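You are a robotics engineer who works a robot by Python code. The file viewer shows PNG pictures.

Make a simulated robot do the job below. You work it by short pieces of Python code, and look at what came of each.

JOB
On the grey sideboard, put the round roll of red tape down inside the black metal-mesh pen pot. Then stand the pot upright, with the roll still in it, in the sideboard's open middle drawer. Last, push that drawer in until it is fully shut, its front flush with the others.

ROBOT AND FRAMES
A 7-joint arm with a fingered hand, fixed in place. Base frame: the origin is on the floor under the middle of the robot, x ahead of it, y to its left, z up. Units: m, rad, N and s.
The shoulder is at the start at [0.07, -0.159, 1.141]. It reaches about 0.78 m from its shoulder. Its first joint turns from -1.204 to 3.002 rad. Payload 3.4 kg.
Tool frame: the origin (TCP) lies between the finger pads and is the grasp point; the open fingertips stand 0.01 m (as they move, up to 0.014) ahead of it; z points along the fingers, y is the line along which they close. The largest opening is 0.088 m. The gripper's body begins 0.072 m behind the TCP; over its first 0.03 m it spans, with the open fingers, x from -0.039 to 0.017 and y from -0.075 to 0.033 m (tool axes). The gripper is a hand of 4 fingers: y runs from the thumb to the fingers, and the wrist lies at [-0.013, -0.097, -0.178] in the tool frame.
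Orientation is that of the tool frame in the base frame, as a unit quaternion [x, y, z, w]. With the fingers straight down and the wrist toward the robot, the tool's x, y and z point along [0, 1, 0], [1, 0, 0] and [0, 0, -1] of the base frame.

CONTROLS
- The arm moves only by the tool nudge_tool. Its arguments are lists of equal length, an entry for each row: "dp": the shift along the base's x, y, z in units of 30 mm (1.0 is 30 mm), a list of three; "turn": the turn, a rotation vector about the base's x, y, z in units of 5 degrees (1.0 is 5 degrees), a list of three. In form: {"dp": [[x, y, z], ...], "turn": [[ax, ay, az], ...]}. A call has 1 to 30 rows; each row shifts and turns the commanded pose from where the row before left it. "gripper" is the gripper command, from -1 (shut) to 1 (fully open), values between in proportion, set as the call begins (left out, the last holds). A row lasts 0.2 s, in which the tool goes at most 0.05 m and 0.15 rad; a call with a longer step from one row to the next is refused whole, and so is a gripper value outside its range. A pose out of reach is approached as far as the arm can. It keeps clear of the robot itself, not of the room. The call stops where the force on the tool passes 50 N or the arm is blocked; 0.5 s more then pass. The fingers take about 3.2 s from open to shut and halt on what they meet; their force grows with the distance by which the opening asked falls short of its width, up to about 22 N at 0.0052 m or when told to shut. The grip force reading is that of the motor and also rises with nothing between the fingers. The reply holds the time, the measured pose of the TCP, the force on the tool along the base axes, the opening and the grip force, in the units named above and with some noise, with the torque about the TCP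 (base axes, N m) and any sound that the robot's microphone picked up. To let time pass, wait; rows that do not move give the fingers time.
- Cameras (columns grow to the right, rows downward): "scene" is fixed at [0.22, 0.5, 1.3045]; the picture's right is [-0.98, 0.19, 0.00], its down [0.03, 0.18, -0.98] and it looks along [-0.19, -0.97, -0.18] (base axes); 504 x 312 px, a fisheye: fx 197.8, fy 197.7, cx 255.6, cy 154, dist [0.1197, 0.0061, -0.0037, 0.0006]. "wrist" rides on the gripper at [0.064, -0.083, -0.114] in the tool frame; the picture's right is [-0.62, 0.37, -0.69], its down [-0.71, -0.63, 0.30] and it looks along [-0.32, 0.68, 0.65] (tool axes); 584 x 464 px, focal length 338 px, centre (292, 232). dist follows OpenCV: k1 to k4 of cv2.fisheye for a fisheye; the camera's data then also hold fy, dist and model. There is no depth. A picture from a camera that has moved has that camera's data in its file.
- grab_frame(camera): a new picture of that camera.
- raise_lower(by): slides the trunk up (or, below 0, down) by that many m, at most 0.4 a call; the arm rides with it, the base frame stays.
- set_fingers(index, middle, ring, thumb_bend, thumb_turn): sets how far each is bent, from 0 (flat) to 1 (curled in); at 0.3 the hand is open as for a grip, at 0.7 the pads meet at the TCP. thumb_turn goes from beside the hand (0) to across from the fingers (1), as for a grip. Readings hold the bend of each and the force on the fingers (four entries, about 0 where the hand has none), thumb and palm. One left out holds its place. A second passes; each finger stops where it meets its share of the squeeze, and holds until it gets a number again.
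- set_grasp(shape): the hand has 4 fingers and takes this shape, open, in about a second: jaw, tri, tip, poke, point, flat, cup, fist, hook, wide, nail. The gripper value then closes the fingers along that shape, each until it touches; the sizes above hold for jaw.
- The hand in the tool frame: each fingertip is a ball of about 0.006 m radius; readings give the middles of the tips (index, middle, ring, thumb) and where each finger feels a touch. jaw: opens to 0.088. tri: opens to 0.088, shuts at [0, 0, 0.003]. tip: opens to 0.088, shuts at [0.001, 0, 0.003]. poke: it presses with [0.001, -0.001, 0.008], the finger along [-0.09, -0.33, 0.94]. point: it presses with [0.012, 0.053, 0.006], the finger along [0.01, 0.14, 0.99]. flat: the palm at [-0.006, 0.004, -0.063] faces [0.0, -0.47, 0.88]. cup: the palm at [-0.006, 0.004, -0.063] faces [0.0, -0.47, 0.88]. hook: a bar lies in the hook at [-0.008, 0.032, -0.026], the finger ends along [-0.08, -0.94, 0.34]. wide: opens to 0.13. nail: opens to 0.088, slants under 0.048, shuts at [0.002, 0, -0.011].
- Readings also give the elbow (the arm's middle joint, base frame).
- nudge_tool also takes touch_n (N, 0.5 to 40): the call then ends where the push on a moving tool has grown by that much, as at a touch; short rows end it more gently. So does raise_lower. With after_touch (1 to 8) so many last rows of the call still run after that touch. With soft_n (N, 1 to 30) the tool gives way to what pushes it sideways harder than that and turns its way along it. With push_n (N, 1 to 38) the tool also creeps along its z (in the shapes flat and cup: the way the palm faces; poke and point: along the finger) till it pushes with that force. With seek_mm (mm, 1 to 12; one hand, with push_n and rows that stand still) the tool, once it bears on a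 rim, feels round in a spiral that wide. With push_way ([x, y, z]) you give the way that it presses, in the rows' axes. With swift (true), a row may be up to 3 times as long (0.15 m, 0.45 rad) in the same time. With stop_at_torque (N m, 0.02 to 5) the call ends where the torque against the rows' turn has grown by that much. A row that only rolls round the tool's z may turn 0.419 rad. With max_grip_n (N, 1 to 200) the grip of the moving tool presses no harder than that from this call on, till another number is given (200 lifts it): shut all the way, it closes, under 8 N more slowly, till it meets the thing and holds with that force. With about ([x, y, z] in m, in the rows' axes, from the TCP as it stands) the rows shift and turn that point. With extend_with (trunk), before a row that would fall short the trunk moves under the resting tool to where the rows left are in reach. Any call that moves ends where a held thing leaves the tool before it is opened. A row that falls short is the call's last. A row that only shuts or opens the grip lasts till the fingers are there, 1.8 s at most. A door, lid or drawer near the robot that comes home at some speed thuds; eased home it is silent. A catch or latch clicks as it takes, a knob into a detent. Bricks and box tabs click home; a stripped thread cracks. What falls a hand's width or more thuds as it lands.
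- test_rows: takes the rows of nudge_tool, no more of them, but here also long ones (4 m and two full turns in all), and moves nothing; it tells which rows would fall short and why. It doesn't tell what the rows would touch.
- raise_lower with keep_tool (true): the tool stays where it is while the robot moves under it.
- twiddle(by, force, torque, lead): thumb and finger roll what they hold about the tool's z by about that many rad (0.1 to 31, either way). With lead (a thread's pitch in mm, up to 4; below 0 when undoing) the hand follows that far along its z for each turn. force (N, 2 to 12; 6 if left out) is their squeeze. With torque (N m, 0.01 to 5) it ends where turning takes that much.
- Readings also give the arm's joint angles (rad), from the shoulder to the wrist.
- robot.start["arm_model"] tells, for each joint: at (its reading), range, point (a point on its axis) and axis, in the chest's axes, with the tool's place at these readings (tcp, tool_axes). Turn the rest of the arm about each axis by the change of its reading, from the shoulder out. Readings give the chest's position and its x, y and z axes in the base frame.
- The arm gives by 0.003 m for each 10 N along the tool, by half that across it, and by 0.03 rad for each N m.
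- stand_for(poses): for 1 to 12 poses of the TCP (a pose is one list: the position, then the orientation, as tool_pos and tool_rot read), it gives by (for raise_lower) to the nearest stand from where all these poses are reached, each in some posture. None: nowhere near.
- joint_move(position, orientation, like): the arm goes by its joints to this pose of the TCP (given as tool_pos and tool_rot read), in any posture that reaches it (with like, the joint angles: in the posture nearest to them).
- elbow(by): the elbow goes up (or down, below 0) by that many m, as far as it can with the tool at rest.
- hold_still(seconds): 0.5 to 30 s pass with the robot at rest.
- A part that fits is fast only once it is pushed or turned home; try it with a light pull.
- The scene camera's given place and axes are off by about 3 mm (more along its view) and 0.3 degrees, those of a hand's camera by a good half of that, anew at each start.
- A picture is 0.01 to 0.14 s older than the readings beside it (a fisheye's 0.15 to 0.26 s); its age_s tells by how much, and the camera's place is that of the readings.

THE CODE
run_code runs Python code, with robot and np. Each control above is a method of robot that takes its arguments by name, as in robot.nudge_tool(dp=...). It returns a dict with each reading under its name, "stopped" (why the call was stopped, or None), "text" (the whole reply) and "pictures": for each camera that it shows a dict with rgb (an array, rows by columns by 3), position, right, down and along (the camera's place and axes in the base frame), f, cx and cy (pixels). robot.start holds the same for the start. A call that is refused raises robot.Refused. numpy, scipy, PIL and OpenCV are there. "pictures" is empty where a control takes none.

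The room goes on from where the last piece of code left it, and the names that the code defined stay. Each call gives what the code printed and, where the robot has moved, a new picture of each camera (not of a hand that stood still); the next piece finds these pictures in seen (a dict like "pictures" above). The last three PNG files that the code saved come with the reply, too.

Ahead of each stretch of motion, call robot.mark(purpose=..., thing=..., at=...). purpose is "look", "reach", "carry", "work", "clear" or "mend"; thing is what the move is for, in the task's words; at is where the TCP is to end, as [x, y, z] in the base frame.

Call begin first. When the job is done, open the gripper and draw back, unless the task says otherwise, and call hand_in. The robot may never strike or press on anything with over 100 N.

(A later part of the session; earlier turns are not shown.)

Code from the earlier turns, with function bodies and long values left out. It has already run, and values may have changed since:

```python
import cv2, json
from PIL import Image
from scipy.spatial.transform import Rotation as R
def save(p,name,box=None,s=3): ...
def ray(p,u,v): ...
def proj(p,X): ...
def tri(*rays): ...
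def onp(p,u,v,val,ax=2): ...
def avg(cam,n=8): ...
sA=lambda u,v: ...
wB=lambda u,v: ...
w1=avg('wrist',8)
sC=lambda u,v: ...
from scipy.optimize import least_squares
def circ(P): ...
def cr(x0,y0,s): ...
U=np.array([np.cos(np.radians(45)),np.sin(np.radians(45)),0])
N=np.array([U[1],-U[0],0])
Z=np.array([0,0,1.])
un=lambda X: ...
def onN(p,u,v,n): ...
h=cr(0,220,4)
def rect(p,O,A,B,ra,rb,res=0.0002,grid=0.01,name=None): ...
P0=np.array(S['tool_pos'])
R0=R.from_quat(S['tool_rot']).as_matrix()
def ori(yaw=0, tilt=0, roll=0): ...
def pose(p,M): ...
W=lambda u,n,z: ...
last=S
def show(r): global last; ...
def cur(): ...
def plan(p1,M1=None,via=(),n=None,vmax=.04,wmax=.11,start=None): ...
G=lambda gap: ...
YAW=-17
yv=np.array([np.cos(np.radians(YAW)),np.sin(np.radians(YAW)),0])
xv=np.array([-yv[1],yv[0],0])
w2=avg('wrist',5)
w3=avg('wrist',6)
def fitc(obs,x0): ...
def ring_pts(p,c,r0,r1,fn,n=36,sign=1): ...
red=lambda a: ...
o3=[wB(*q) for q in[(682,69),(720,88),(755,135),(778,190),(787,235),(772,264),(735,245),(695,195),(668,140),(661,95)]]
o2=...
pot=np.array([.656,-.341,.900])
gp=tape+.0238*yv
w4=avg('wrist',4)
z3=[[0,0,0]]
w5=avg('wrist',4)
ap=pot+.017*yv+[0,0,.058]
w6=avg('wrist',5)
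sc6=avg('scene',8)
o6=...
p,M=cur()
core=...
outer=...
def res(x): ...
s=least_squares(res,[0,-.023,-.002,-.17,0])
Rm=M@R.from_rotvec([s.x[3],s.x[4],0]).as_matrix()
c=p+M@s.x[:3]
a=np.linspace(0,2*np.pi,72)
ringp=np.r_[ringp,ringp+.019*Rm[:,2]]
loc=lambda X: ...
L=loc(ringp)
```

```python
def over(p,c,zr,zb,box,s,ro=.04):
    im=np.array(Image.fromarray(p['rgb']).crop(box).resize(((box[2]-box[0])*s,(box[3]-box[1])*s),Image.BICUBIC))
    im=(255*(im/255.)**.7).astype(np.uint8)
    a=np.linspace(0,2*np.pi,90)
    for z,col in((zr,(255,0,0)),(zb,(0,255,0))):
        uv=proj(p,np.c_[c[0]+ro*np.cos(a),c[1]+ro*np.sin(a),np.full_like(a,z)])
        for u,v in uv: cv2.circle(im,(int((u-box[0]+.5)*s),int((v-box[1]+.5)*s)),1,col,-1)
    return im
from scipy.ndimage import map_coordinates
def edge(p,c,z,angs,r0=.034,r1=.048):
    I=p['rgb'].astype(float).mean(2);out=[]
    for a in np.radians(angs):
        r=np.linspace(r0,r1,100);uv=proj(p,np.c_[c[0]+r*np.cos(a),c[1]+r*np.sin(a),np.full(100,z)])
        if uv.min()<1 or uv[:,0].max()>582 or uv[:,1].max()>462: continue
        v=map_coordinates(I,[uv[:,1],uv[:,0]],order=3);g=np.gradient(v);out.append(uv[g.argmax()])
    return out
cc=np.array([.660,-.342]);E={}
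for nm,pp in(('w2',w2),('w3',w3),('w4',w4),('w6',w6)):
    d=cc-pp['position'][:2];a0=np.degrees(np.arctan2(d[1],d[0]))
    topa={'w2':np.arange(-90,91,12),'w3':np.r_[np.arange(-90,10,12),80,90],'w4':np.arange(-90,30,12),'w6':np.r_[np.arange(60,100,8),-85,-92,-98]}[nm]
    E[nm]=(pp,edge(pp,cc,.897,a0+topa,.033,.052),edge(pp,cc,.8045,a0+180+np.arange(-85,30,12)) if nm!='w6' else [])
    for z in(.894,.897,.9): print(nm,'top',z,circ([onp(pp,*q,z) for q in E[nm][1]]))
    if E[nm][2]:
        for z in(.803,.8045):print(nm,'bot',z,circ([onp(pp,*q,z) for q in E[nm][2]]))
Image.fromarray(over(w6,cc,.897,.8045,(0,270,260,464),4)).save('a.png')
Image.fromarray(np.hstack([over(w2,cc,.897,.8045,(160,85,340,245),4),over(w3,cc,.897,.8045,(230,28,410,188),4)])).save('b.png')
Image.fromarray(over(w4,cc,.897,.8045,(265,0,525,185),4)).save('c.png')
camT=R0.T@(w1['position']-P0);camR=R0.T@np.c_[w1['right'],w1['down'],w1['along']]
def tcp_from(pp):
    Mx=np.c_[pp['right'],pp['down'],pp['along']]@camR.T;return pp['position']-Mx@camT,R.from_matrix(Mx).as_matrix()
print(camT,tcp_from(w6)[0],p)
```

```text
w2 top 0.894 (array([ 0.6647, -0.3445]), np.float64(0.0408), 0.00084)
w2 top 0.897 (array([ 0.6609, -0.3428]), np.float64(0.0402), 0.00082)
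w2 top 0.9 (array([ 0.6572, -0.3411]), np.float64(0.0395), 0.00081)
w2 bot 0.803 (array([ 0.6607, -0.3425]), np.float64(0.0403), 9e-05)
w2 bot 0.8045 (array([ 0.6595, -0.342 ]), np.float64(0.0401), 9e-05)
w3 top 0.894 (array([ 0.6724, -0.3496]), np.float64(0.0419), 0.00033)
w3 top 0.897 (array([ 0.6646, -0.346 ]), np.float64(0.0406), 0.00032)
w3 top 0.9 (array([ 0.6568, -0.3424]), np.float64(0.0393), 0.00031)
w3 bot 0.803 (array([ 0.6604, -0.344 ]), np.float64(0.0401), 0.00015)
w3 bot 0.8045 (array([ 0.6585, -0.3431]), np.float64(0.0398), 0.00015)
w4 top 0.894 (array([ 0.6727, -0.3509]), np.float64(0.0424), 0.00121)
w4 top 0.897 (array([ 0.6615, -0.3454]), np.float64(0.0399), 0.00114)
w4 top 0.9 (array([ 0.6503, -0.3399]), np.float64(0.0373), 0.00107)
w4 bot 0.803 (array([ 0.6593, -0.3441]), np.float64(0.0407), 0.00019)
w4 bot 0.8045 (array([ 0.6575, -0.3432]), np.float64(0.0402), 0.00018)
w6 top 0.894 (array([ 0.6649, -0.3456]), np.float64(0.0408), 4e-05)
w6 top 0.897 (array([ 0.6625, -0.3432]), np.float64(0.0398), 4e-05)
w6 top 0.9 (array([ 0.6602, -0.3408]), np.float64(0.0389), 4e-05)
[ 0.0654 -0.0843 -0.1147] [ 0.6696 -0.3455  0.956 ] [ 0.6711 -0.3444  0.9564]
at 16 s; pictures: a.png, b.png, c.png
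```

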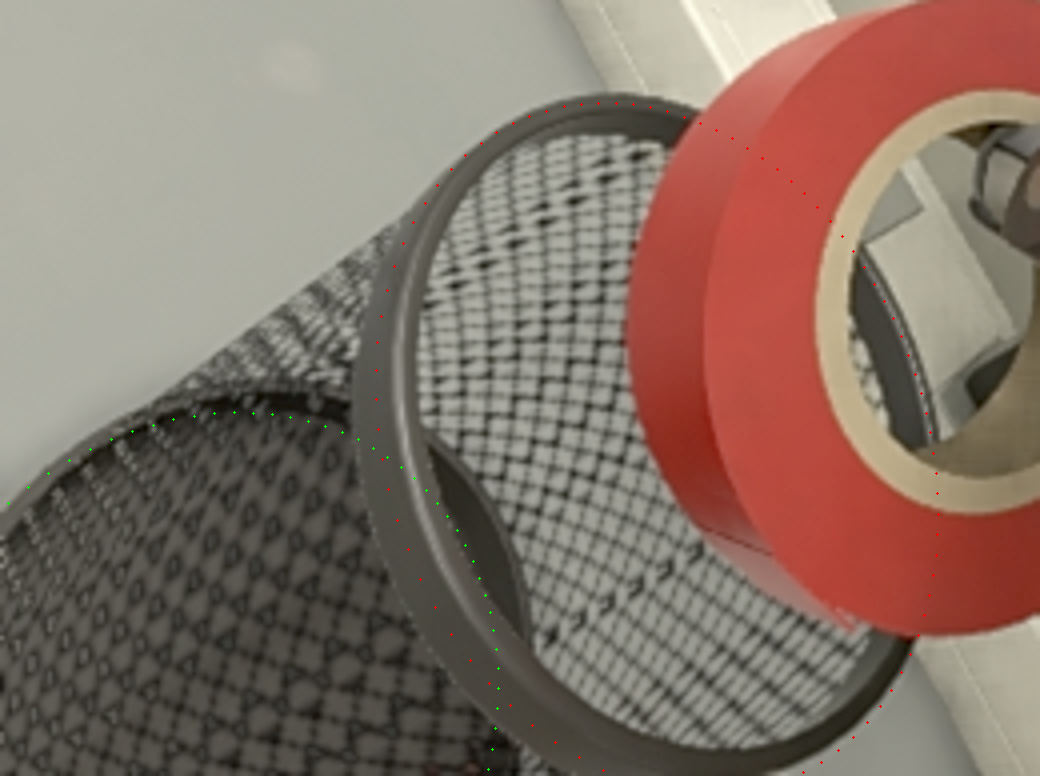

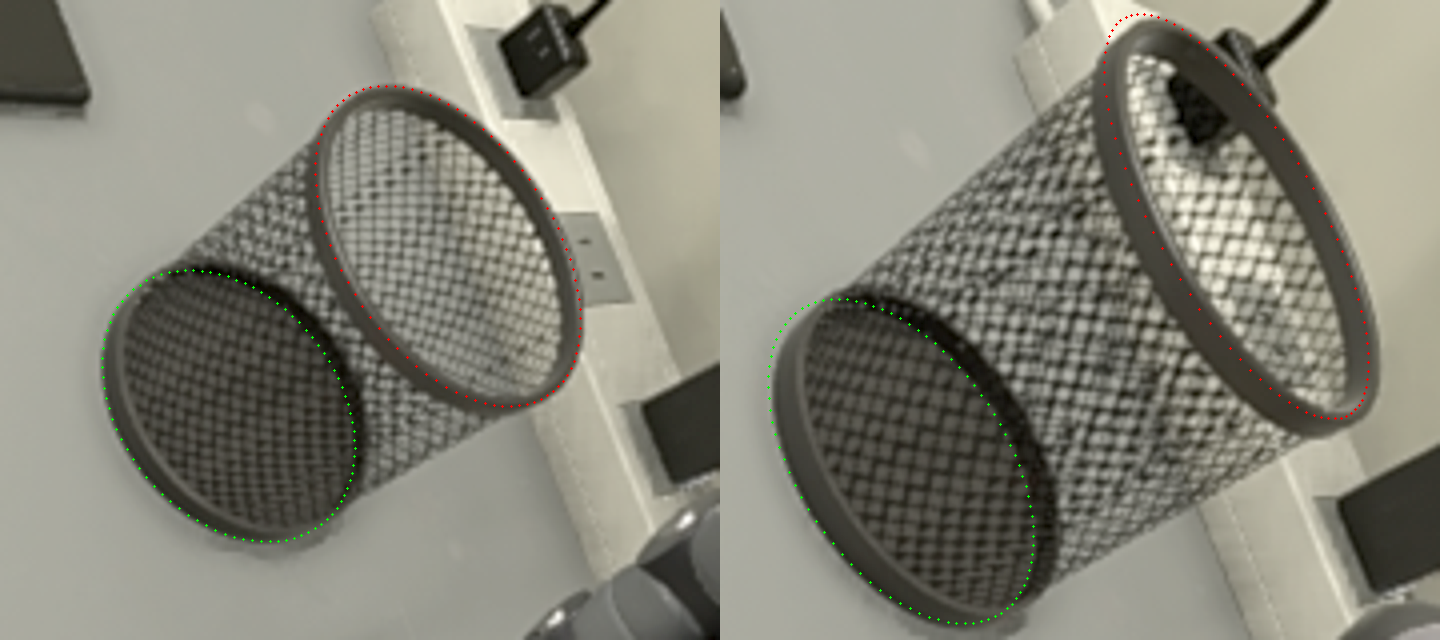

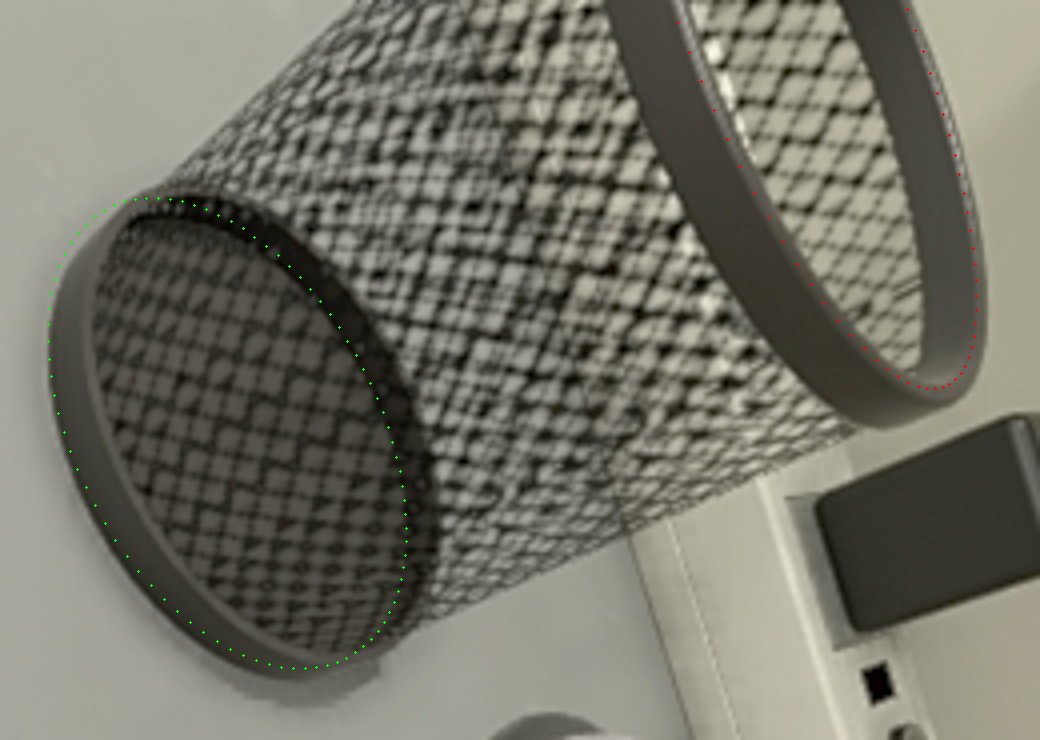

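```python
pot=np.array([.6615,-.3433,.898])
ip=pot+.016*yv+[0,0,-.014]
p6,M6=tcp_from(w6);p6=(p6+p)/2
show(robot.nudge_tool(**plan(ip,ori(YAW,-27),via=[ip+[0,0,.062],ip+[0,0,.055]],n=12,start=(p6,M6)),touch_n=2))
w7=avg('wrist',5);sc7=avg('scene',8);save(w7,'a.png',(60,170,400,464),3.5)
save(sc7,'b.png',(100,185,170,245),14)
```

```text
stopped None; time 19.4; tool_pos [0.6778, -0.3499, 0.8855]; force [-0.3, -0.6, -0.5]; wrist_torque [-0.01, -0.02, 0.04]; finger_gap 0.01; grasp_force 8.9; bend [0.66, 1.0, 1.0, 0.66, 1.0]; finger forces [7.5, 0.1, 0.0, 0.1, 8.0, 0.1]; fingertips [[0.0005, 0.0116, 0.0028], [-0.0077, -0.002, -0.0489], [-0.0202, -0.0027, -0.0548], [0.0016, -0.0093, 0.0011]]; joint angles [2.047, 0.908, 0.703, 1.419, -2.545, -0.543, 1.618]; chest position [0.0022, -0.0012, 1.0423]; 
  + touch [[0.0016, 0.0071, 0.0046], None, None, [0.0001, -0.006, 0.0023]]
  + joints allow a turn about the tool's z of [1.745, -1.571]
at 19 s; pictures: scene, wrist, a.png, b.png
```

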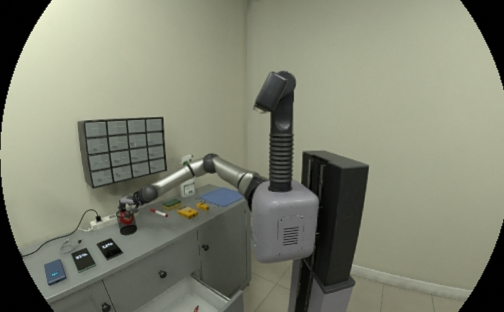

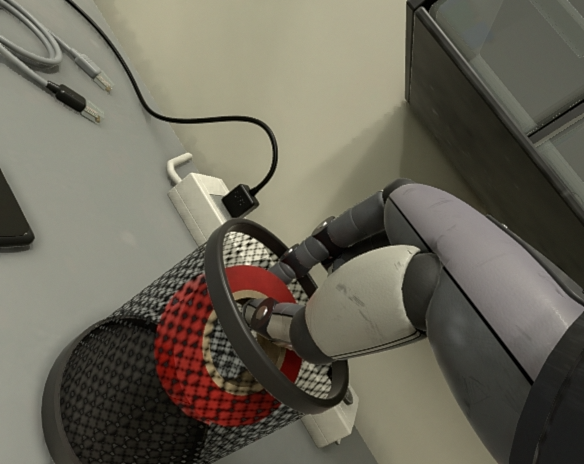

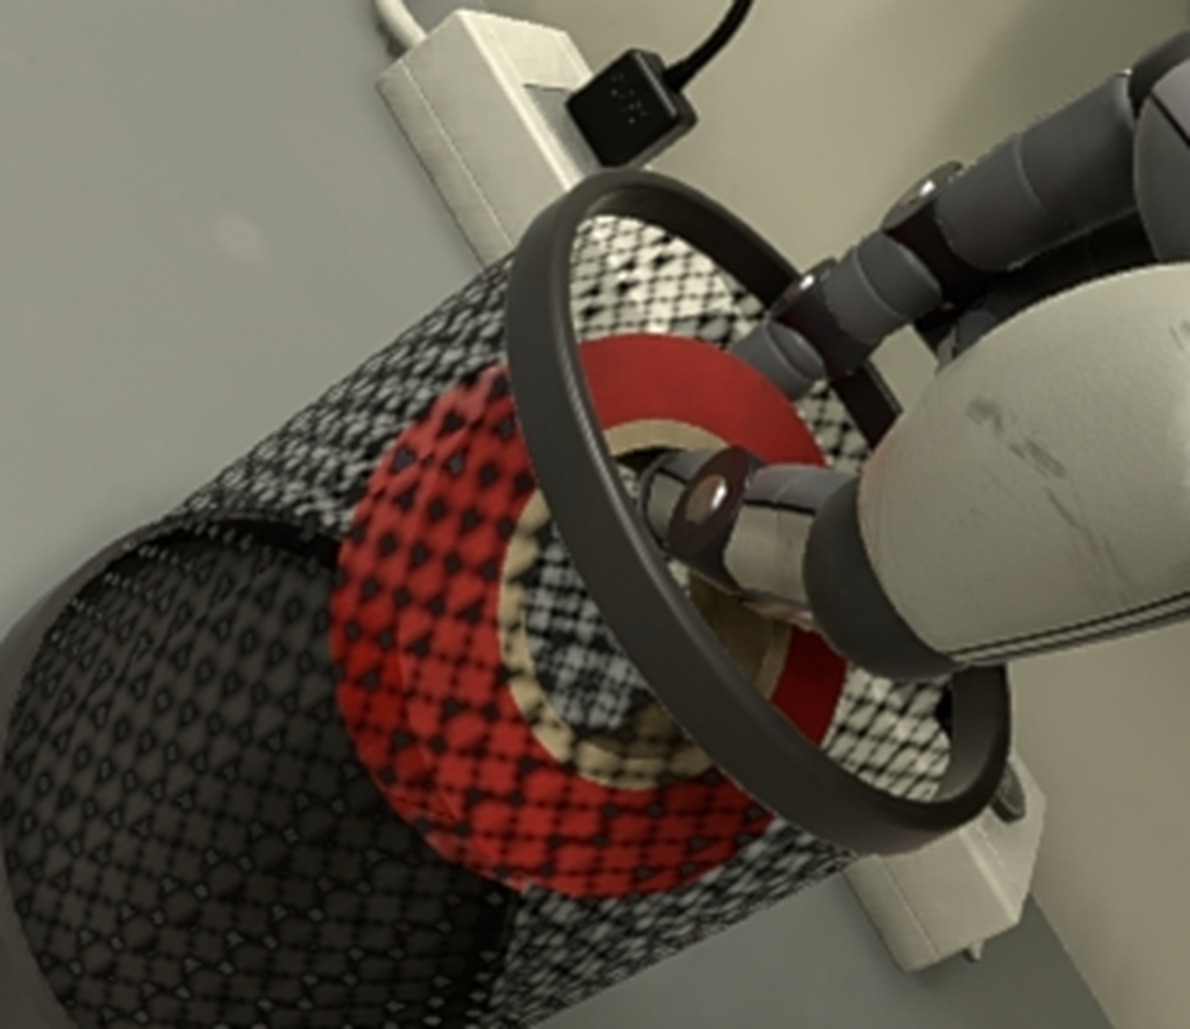

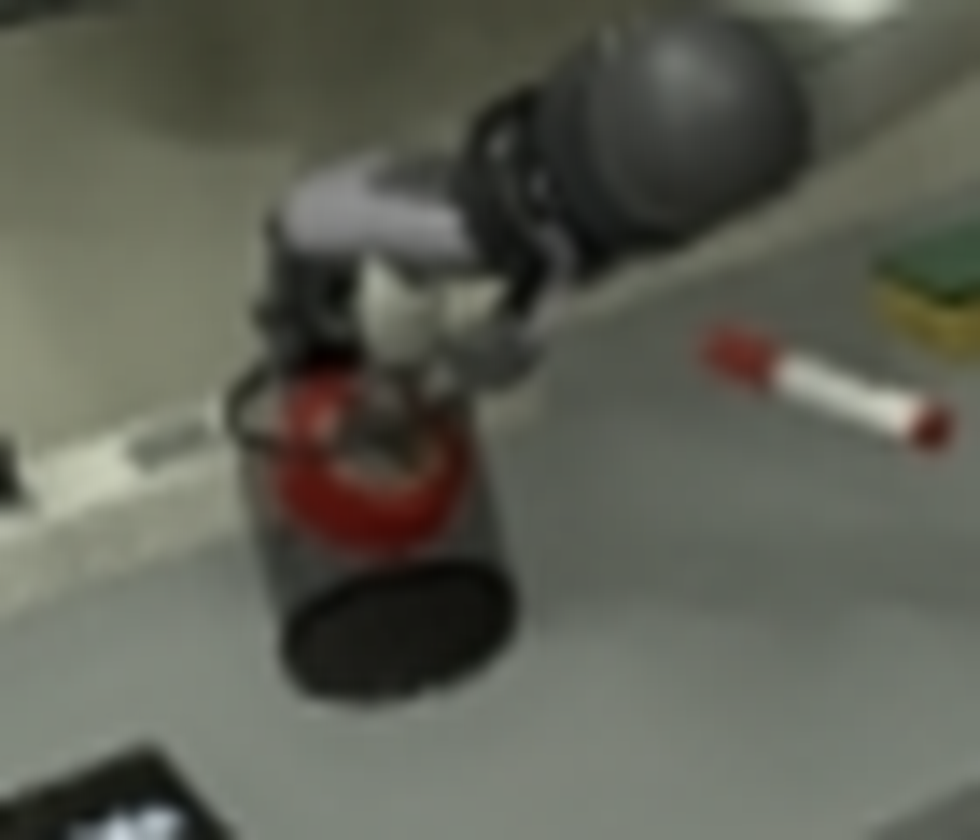

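```python
robot.mark(purpose='clear',thing='roll of red tape',at=last['tool_pos'])
r=show(robot.nudge_tool(dp=z3*3,turn=z3*3,gripper=G(.021)))
print(r['text'][:300])
w8=avg('wrist',3);sc8=avg('scene',8)
save(sc8,'b.png',(100,185,170,245),14)
```

```text
stopped None; time 20.8; tool_pos [0.6773, -0.35, 0.8857]; force [-0.3, 0.1, 0.5]; wrist_torque [-0.02, -0.01, 0.0]; finger_gap 0.0196; grasp_force 0.0; bend [0.61, 0.98, 0.99, 0.61, 1.0]; finger forces [0.3, 0.0, 0.0, 0.0, 0.0, 0.1]; fingertips [[0.0008, 0.0164, 0.0026], [-0.0069, -0.0032, -0.045], [-0.0213, -0.0044, -0.0517], [0.0011, -0.0153, 0.0018]]; joint angles [2.049, 0.909, 0.703, 1.421, -2.543, -0.543, 1.616]; chest position [0.0021, -0.0011, 1.0423]; 
  + mean force [-0.13, -0.01, -0.32]
  + joints allow a turn about the tool's z of [1.745, -1.571]
time: 20.8
tool_pos: [0.6773, -0.35, 0.8857]
tool_rot: [0.781, 0.579, 0.14, 0.186]
force: [-0.3, 0.1, 0.5]
mean force: [-0.13, -0.01, -0.32]
wrist_torque: [-0.02, -0.01, 0.0]
finger_gap: 0.0196
grasp_force: 0.0
shape: tip
bend: [0.61, 0.98, 0.99, 0.61, 1.0]
finger forces: [0.3, 0.0, 0.0, 0.0, 0.0, 0
at 21 s; pictures: scene, wrist, b.png
```

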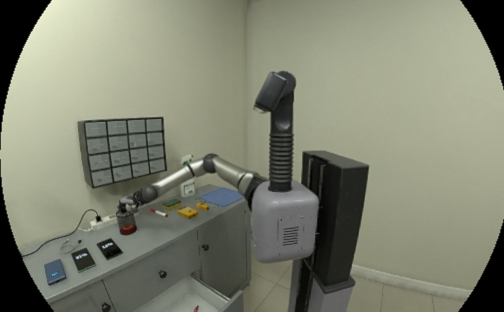

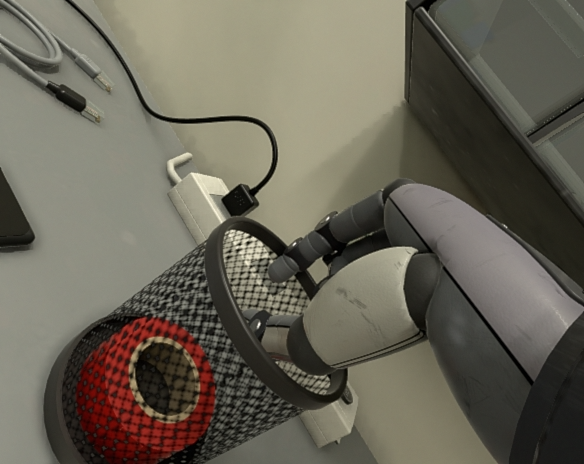

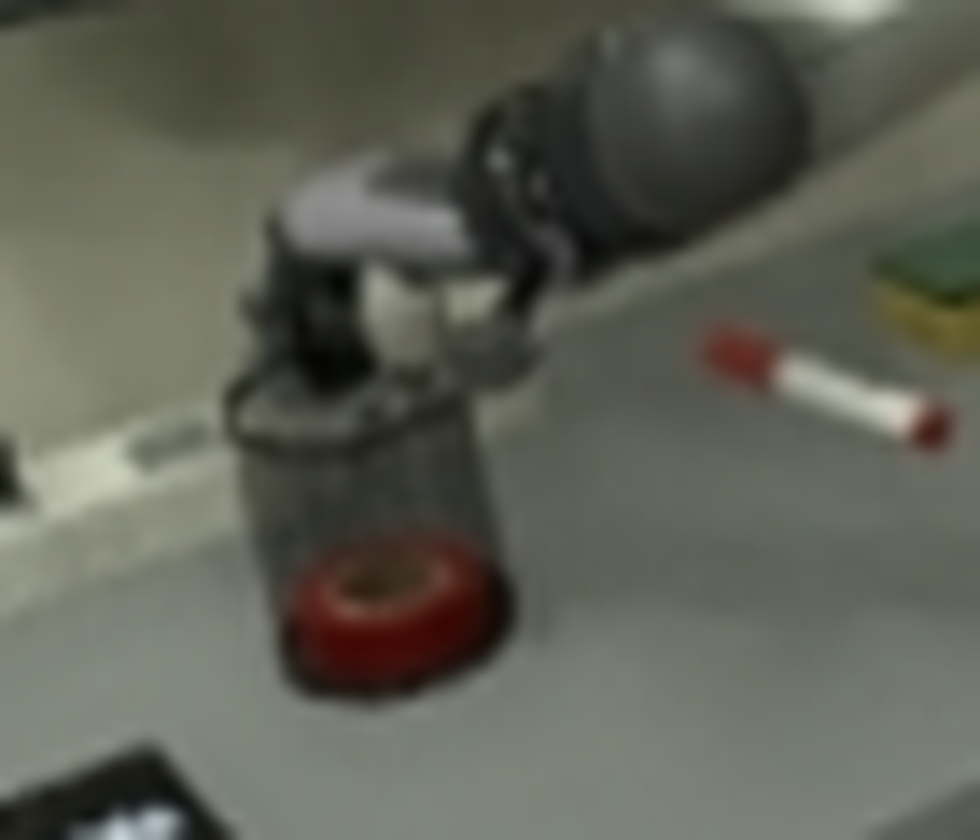

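```python
pot=np.array([.6625,-.3436,.898])
gp2=pot+.004*xv+[0,0,-.011]
robot.mark(purpose='reach',thing='black metal-mesh pen pot',at=gp2.tolist())
p,M=cur()
rows=plan(gp2+[0,0,.04],ori(YAW,0),via=[p-.004*yv+[0,0,.04]],n=8)
t=robot.test_rows(**rows);print(t['text'])
if t['text'].startswith('every'):
    show(robot.nudge_tool(**rows))
    show(robot.set_grasp(shape='wide'))
    w9=avg('wrist',5)
    rect(w9,pot,yv,xv,(-.06,.06),(-.06,.06),.00015,name='c.png')
    p,M=cur();print(robot.test_rows(**plan(gp2))['text'])
```

```text
every row is in reach
fingertips at the last pose, as now bent (base frame): [[0.679, -0.342, 0.924], [0.659, -0.344, 0.972], [0.653, -0.357, 0.979], [0.649, -0.333, 0.925]]
stopped None; time 22.8; tool_pos [0.6643, -0.3386, 0.927]; force [0.2, -0.9, 0.0]; wrist_torque [0.0, 0.01, 0.05]; finger_gap 0.0203; grasp_force 0.1; bend [0.6, 0.93, 0.95, 0.6, 1.0]; finger forces [0.1, 0.1, 0.0, 0.1, 0.0, 0.0]; fingertips [[-0.0001, 0.0151, 0.0044], [-0.007, -0.0027, -0.0401], [-0.0208, -0.0057, -0.047], [-0.0008, -0.0169, 0.0019]]; joint angles [2.11, 0.707, 0.717, 1.035, -1.3, -0.817, 0.548]; chest position [0.0023, -0.001, 1.0423]; 
  + joints allow a turn about the tool's z of [1.047, -0.873]
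stopped None; time 23.7; tool_pos [0.6642, -0.3389, 0.9268]; force [0.8, 0.4, -1.3]; wrist_torque [0.03, 0.01, 0.0]; finger_gap 0.1274; grasp_force 0.1; bend [0.15, 0.2, 0.21, 0.0, 1.0]; finger forces [0.0, 0.1, 0.1, 0.0, 0.0, 0.0]; fingertips [[0.0039, 0.0677, -0.011], [-0.0091, 0.064, -0.009], [-0.0229, 0.0611, -0.0084], [-0.0011, -0.07, -0.0115]]; joint angles [2.11, 0.707, 0.717, 1.035, -1.302, -0.817, 0.55]; chest position [0.0023, -0.0011, 1.0423]; 
every row is in reach
fingertips at the last pose, as now bent (base frame): [[0.73, -0.355, 0.898], [0.723, -0.367, 0.896], [0.716, -0.379, 0.896], [0.596, -0.319, 0.899]]
at 24 s; pictures: scene, wrist, c.png
```

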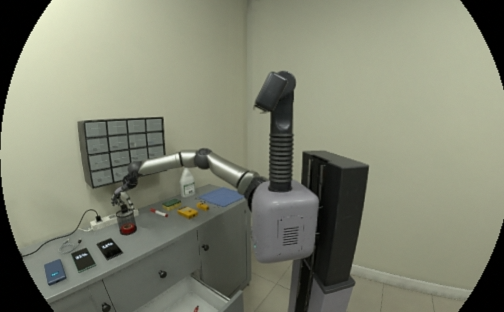

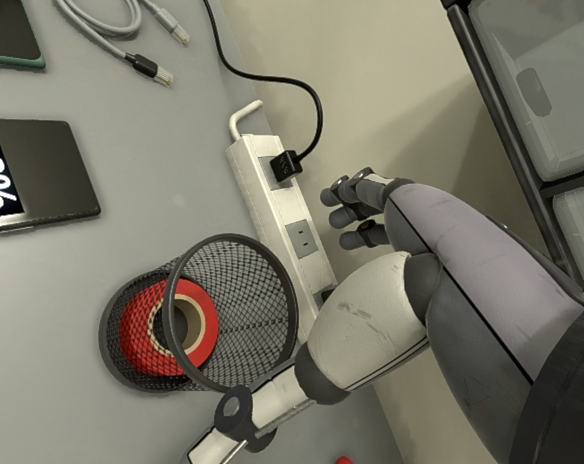

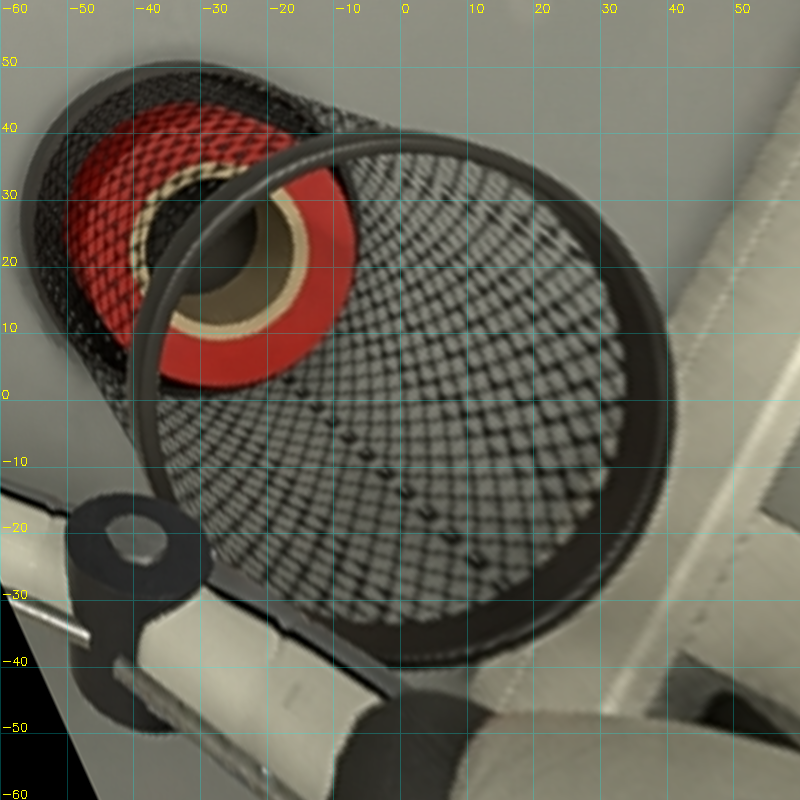

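```python
gp2=pot+.001*yv+.004*xv+[0,0,-.012]
r=show(robot.nudge_tool(**plan(gp2,ori(YAW,0),n=7),gripper=.65,touch_n=3))
if not r['stopped']:
    show(robot.nudge_tool(dp=z3*2,turn=z3*2,gripper=-1,max_grip_n=14))
w10=avg('wrist',4);sc10=avg('scene',8);save(w10,'a.png',None,2);save(sc10,'b.png',(100,170,170,245),12)
```

```text
stopped None; time 26.0; tool_pos [0.6637, -0.3393, 0.8855]; force [0.2, 0.9, 0.3]; wrist_torque [0.02, 0.0, 0.01]; finger_gap 0.1069; grasp_force 0.0; bend [0.23, 0.23, 0.22, 0.02, 1.0]; finger forces [0.0, 0.1, 0.1, 0.0, 0.1, 0.1]; fingertips [[0.0049, 0.059, -0.0035], [-0.0088, 0.0596, -0.0016], [-0.0232, 0.0603, -0.0058], [0.0006, -0.0599, -0.0039]]; joint angles [2.046, 0.705, 0.684, 1.044, -1.307, -0.735, 0.581]; chest position [0.0023, -0.0011, 1.0423]; 
  + joints allow a turn about the tool's z of [1.047, -0.873]
stopped None; time 28.5; tool_pos [0.6642, -0.3391, 0.8864]; force [1.3, -0.3, 1.8]; wrist_torque [0.04, 0.1, 0.04]; finger_gap 0.0752; grasp_force 13.8; bend [0.36, 0.39, 0.42, 0.35, 0.98]; finger forces [8.2, 6.6, 1.0, 0.0, 16.8, 0.0]; fingertips [[0.0054, 0.042, 0.0044], [-0.0094, 0.0412, 0.0035], [-0.0232, 0.0365, 0.0], [0.0002, -0.0467, 0.0026]]; joint angles [2.046, 0.703, 0.688, 1.04, -1.304, -0.74, 0.576]; chest position [0.002, -0.001, 1.0424]; 
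  + mean force [0.05, -0.22, 0.76]
  + touch [[0.0065, 0.0371, -0.0127], [-0.0092, 0.0375, 0.0029], [-0.0209, 0.0325, -0.0001], [0.0007, -0.0409, -0.0115]]
  + joints allow a turn about the tool's z of [1.047, -0.873]
at 28 s; pictures: scene, wrist, a.png, b.png
```

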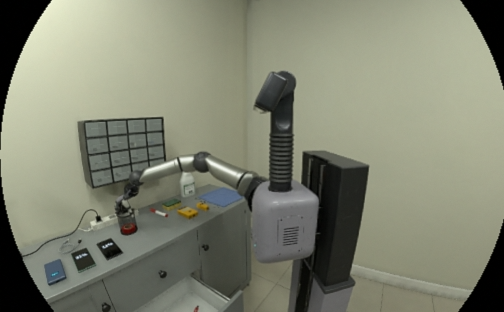

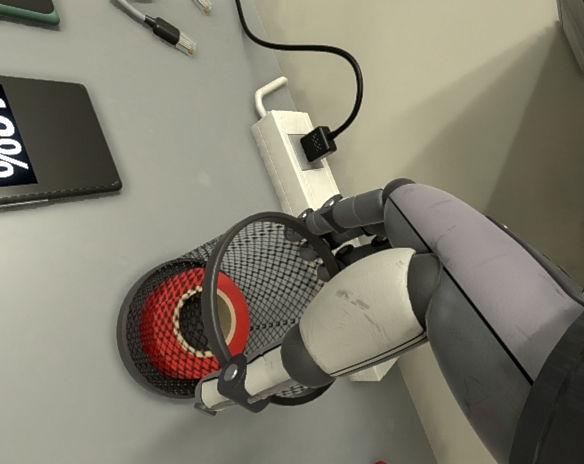

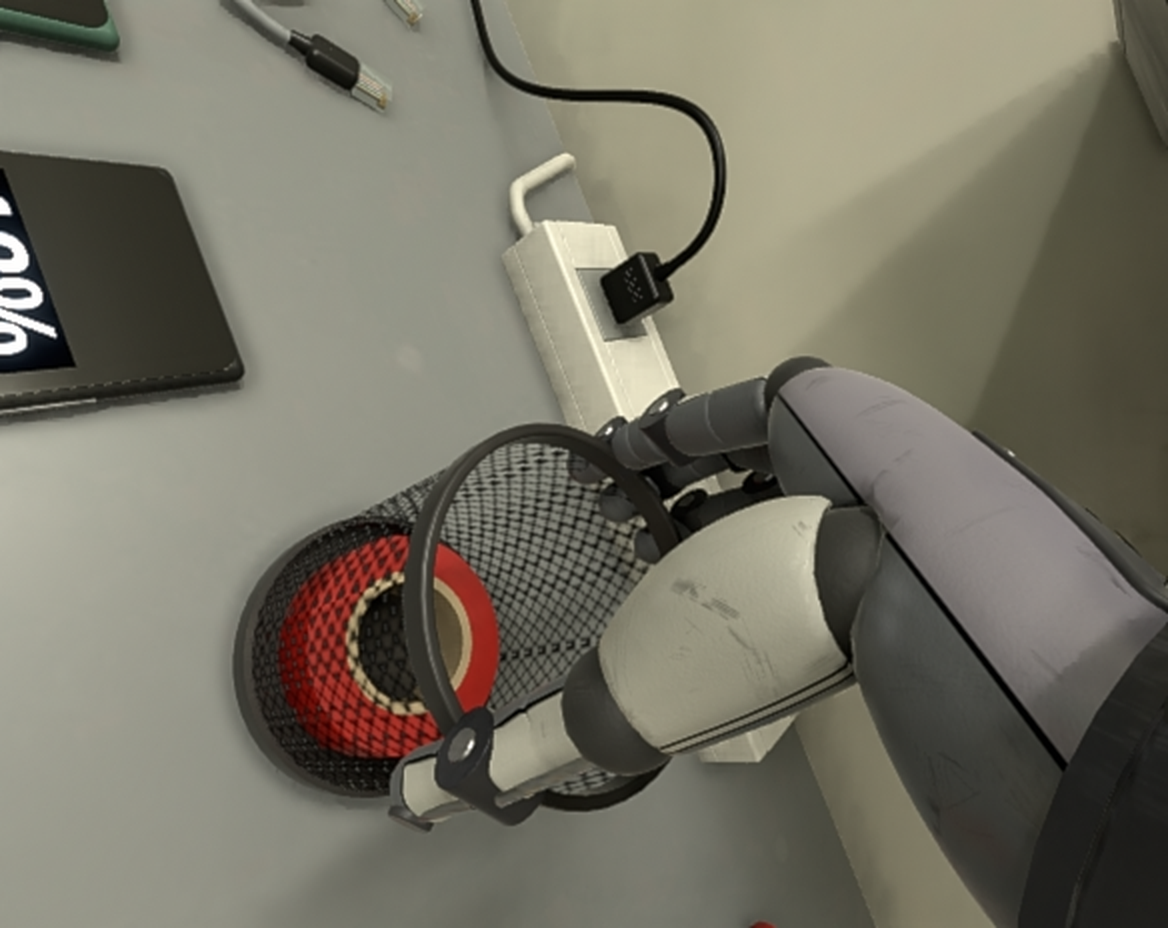

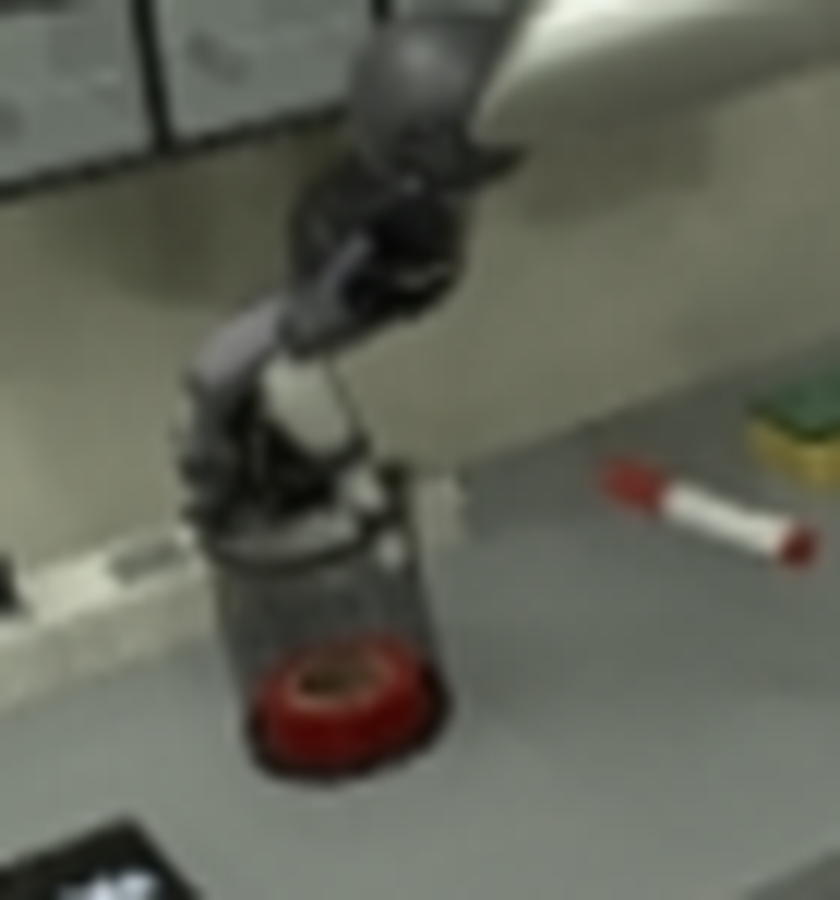

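```python
place=W(.185,.372,.437)
over_d=W(.185,.365,.91)
p,M=cur()
rows=plan(over_d,ori(-52),via=[p+[0,0,.06]-.01*N,p+[0,0,.07]-.03*N,W(.185,.38,.97)],n=20)
t=robot.test_rows(**rows);print(t['text'])
P=p+np.cumsum(np.array(rows['dp'])*.03,0);print(np.array([un(x) for x in P]))
robot.mark(purpose='carry',thing='pen pot with the roll into the middle drawer',at=place.tolist())
if t['text'].startswith('every'):
    r=show(robot.nudge_tool(**rows))
    print(r['elbow'],un(np.array(r['elbow'])))
    w11=avg('wrist',5);sc11=avg('scene',6);save(w11,'a.png',None,2);save(sc11,'b.png',(100,140,300,312),5)
```

```text
every row is in reach
fingertips at the last pose, as now bent (base frame): [[0.419, -0.158, 0.906], [0.407, -0.166, 0.907], [0.394, -0.171, 0.91], [0.36, -0.091, 0.908]]
[[0.2299 0.7081 0.8935]
 [0.2297 0.704  0.9072]
 [0.2286 0.6913 0.9243]
 [0.2265 0.6727 0.9349]
 [0.2239 0.6523 0.9414]
 [0.2212 0.6313 0.9456]
 [0.2184 0.6101 0.9484]
 [0.2155 0.5888 0.9502]
 [0.2125 0.5675 0.9513]
 [0.2095 0.5461 0.9517]
 [0.2066 0.5248 0.9516]
 [0.2036 0.5034 0.9509]
 [0.2006 0.4821 0.9495]
 [0.1976 0.4609 0.9475]
 [0.1947 0.4397 0.9446]
 [0.1918 0.4187 0.9405]
 [0.189  0.3981 0.9348]
 [0.1864 0.3787 0.9259]
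 [0.1852 0.368  0.9165]
 [0.185  0.365  0.91  ]]
stopped None; time 33.5; tool_pos [0.3893, -0.1271, 0.9095]; force [0.3, 0.5, -1.9]; wrist_torque [0.03, 0.0, 0.0]; finger_gap 0.0821; grasp_force 13.5; bend [0.36, 0.38, 0.42, 0.33, 0.98]; finger forces [7.3, 7.2, 1.9, 0.0, 16.3, 0.0]; fingertips [[0.0048, 0.0429, 0.0042], [-0.0094, 0.0412, 0.0035], [-0.0232, 0.0365, 0.0], [0.0002, -0.0467, 0.0026]]; joint angles [2.679, 0.442, 0.661, 2.349, -1.452, -1.267, 2.365]; chest position [0.0009, -0.0013, 1.0414]; 
  + touch [[0.0062, 0.037, -0.0108], [-0.0081, 0.0372, 0.0035], [-0.0211, 0.033, -0.0004], [0.0014, -0.0398, -0.0101]]
  + joints allow a turn about the tool's z of [2.094, -0.698]
[0.2047, -0.2627, 1.264] [-0.041   0.3305  1.264 ]
at 34 s; pictures: scene, wrist, a.png, b.png
```

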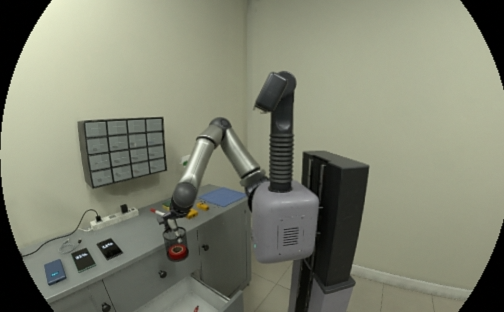

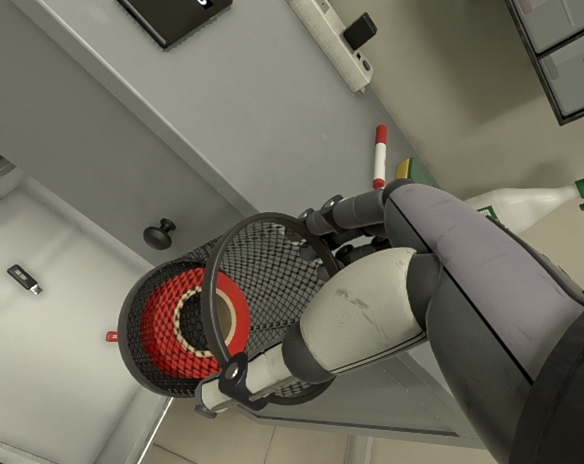

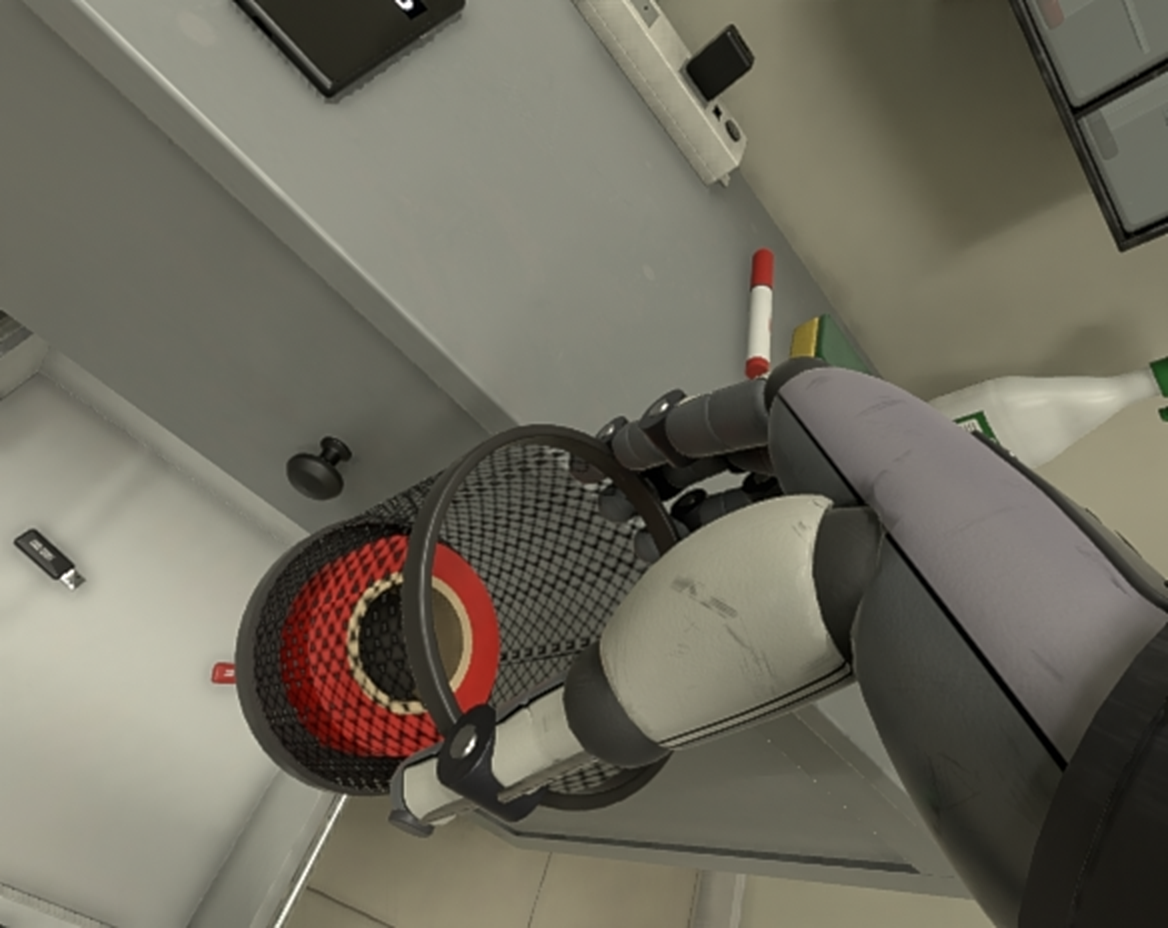

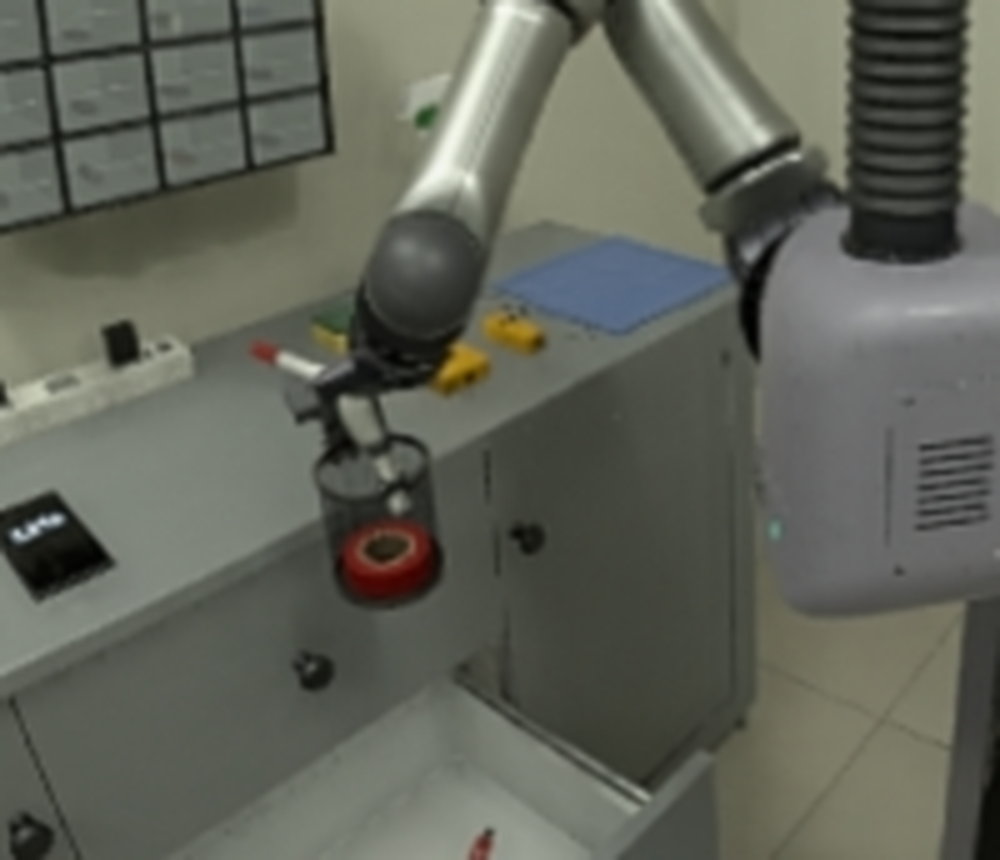

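```python
for nm,a,b in(('blk tip',h(260,575),(79,585)),('blk end',h(280,464),(22,534)),('red end',h(243,850),(212,673)),('knob',h(568,638),(315,476))):
    X,e_=tri(ray(w1,*a),ray(w11,*wB(*b)));print(nm,un(X),e_)
print('front inner',[un(onp(w11,*wB(*q),.355)) for q in[(0,882),(125,927)]])
print('place px',proj(w11,W(.185,.372,.355)))
print(robot.stand_for(poses=[pose(place,ori(-52)),pose(W(.2,.2,.5),ori(-45,-20)),pose(W(.2,.5,.48),ori(-45,-40))])['text'])
r=show(robot.raise_lower(by=-.19))
w12=avg('wrist',5);sc12=avg('scene',6);save(w12,'a.png',None,2)
rect(w12,[0,0,.355],-U,N,(-.45,.05),(.2,.62),.0005,.05,name='b.png');
```

```text
blk tip [0.2473 0.4338 0.4329] [0.0016, 0.0016]
blk end [0.2973 0.4451 0.4238] [0.0019, 0.0019]
red end [0.1266 0.4351 0.3964] [0.0002, 0.0002]
knob [0.2035 0.478  0.6807] [0.0011, 0.0011]
front inner [array([0.1532, 0.2669, 0.355 ]), array([0.0624, 0.2682, 0.355 ])]
place px [[ 36.6551 356.8768]]
by: -0.2
stopped None; time 36.4; tool_pos [0.3902, -0.1269, 0.7197]; force [0.1, -0.4, -1.5]; wrist_torque [0.0, 0.02, -0.01]; finger_gap 0.0815; grasp_force 13.2; bend [0.37, 0.38, 0.42, 0.33, 0.98]; finger forces [6.1, 7.4, 1.5, 0.0, 15.0, 0.0]; fingertips [[0.005, 0.0424, 0.0038], [-0.0094, 0.0412, 0.0035], [-0.0232, 0.0371, 0.0012], [0.0002, -0.0467, 0.0026]]; joint angles [2.669, 0.452, 0.67, 2.347, -1.459, -1.279, 2.367]; chest position [0.0009, -0.0011, 0.8525]; 
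  + touch [[0.0058, 0.0374, -0.0128], [-0.0083, 0.0377, 0.0033], [-0.0211, 0.0342, 0.0015], [0.0011, -0.0402, -0.0101]]
at 36 s; pictures: scene, wrist, a.png, b.png
```

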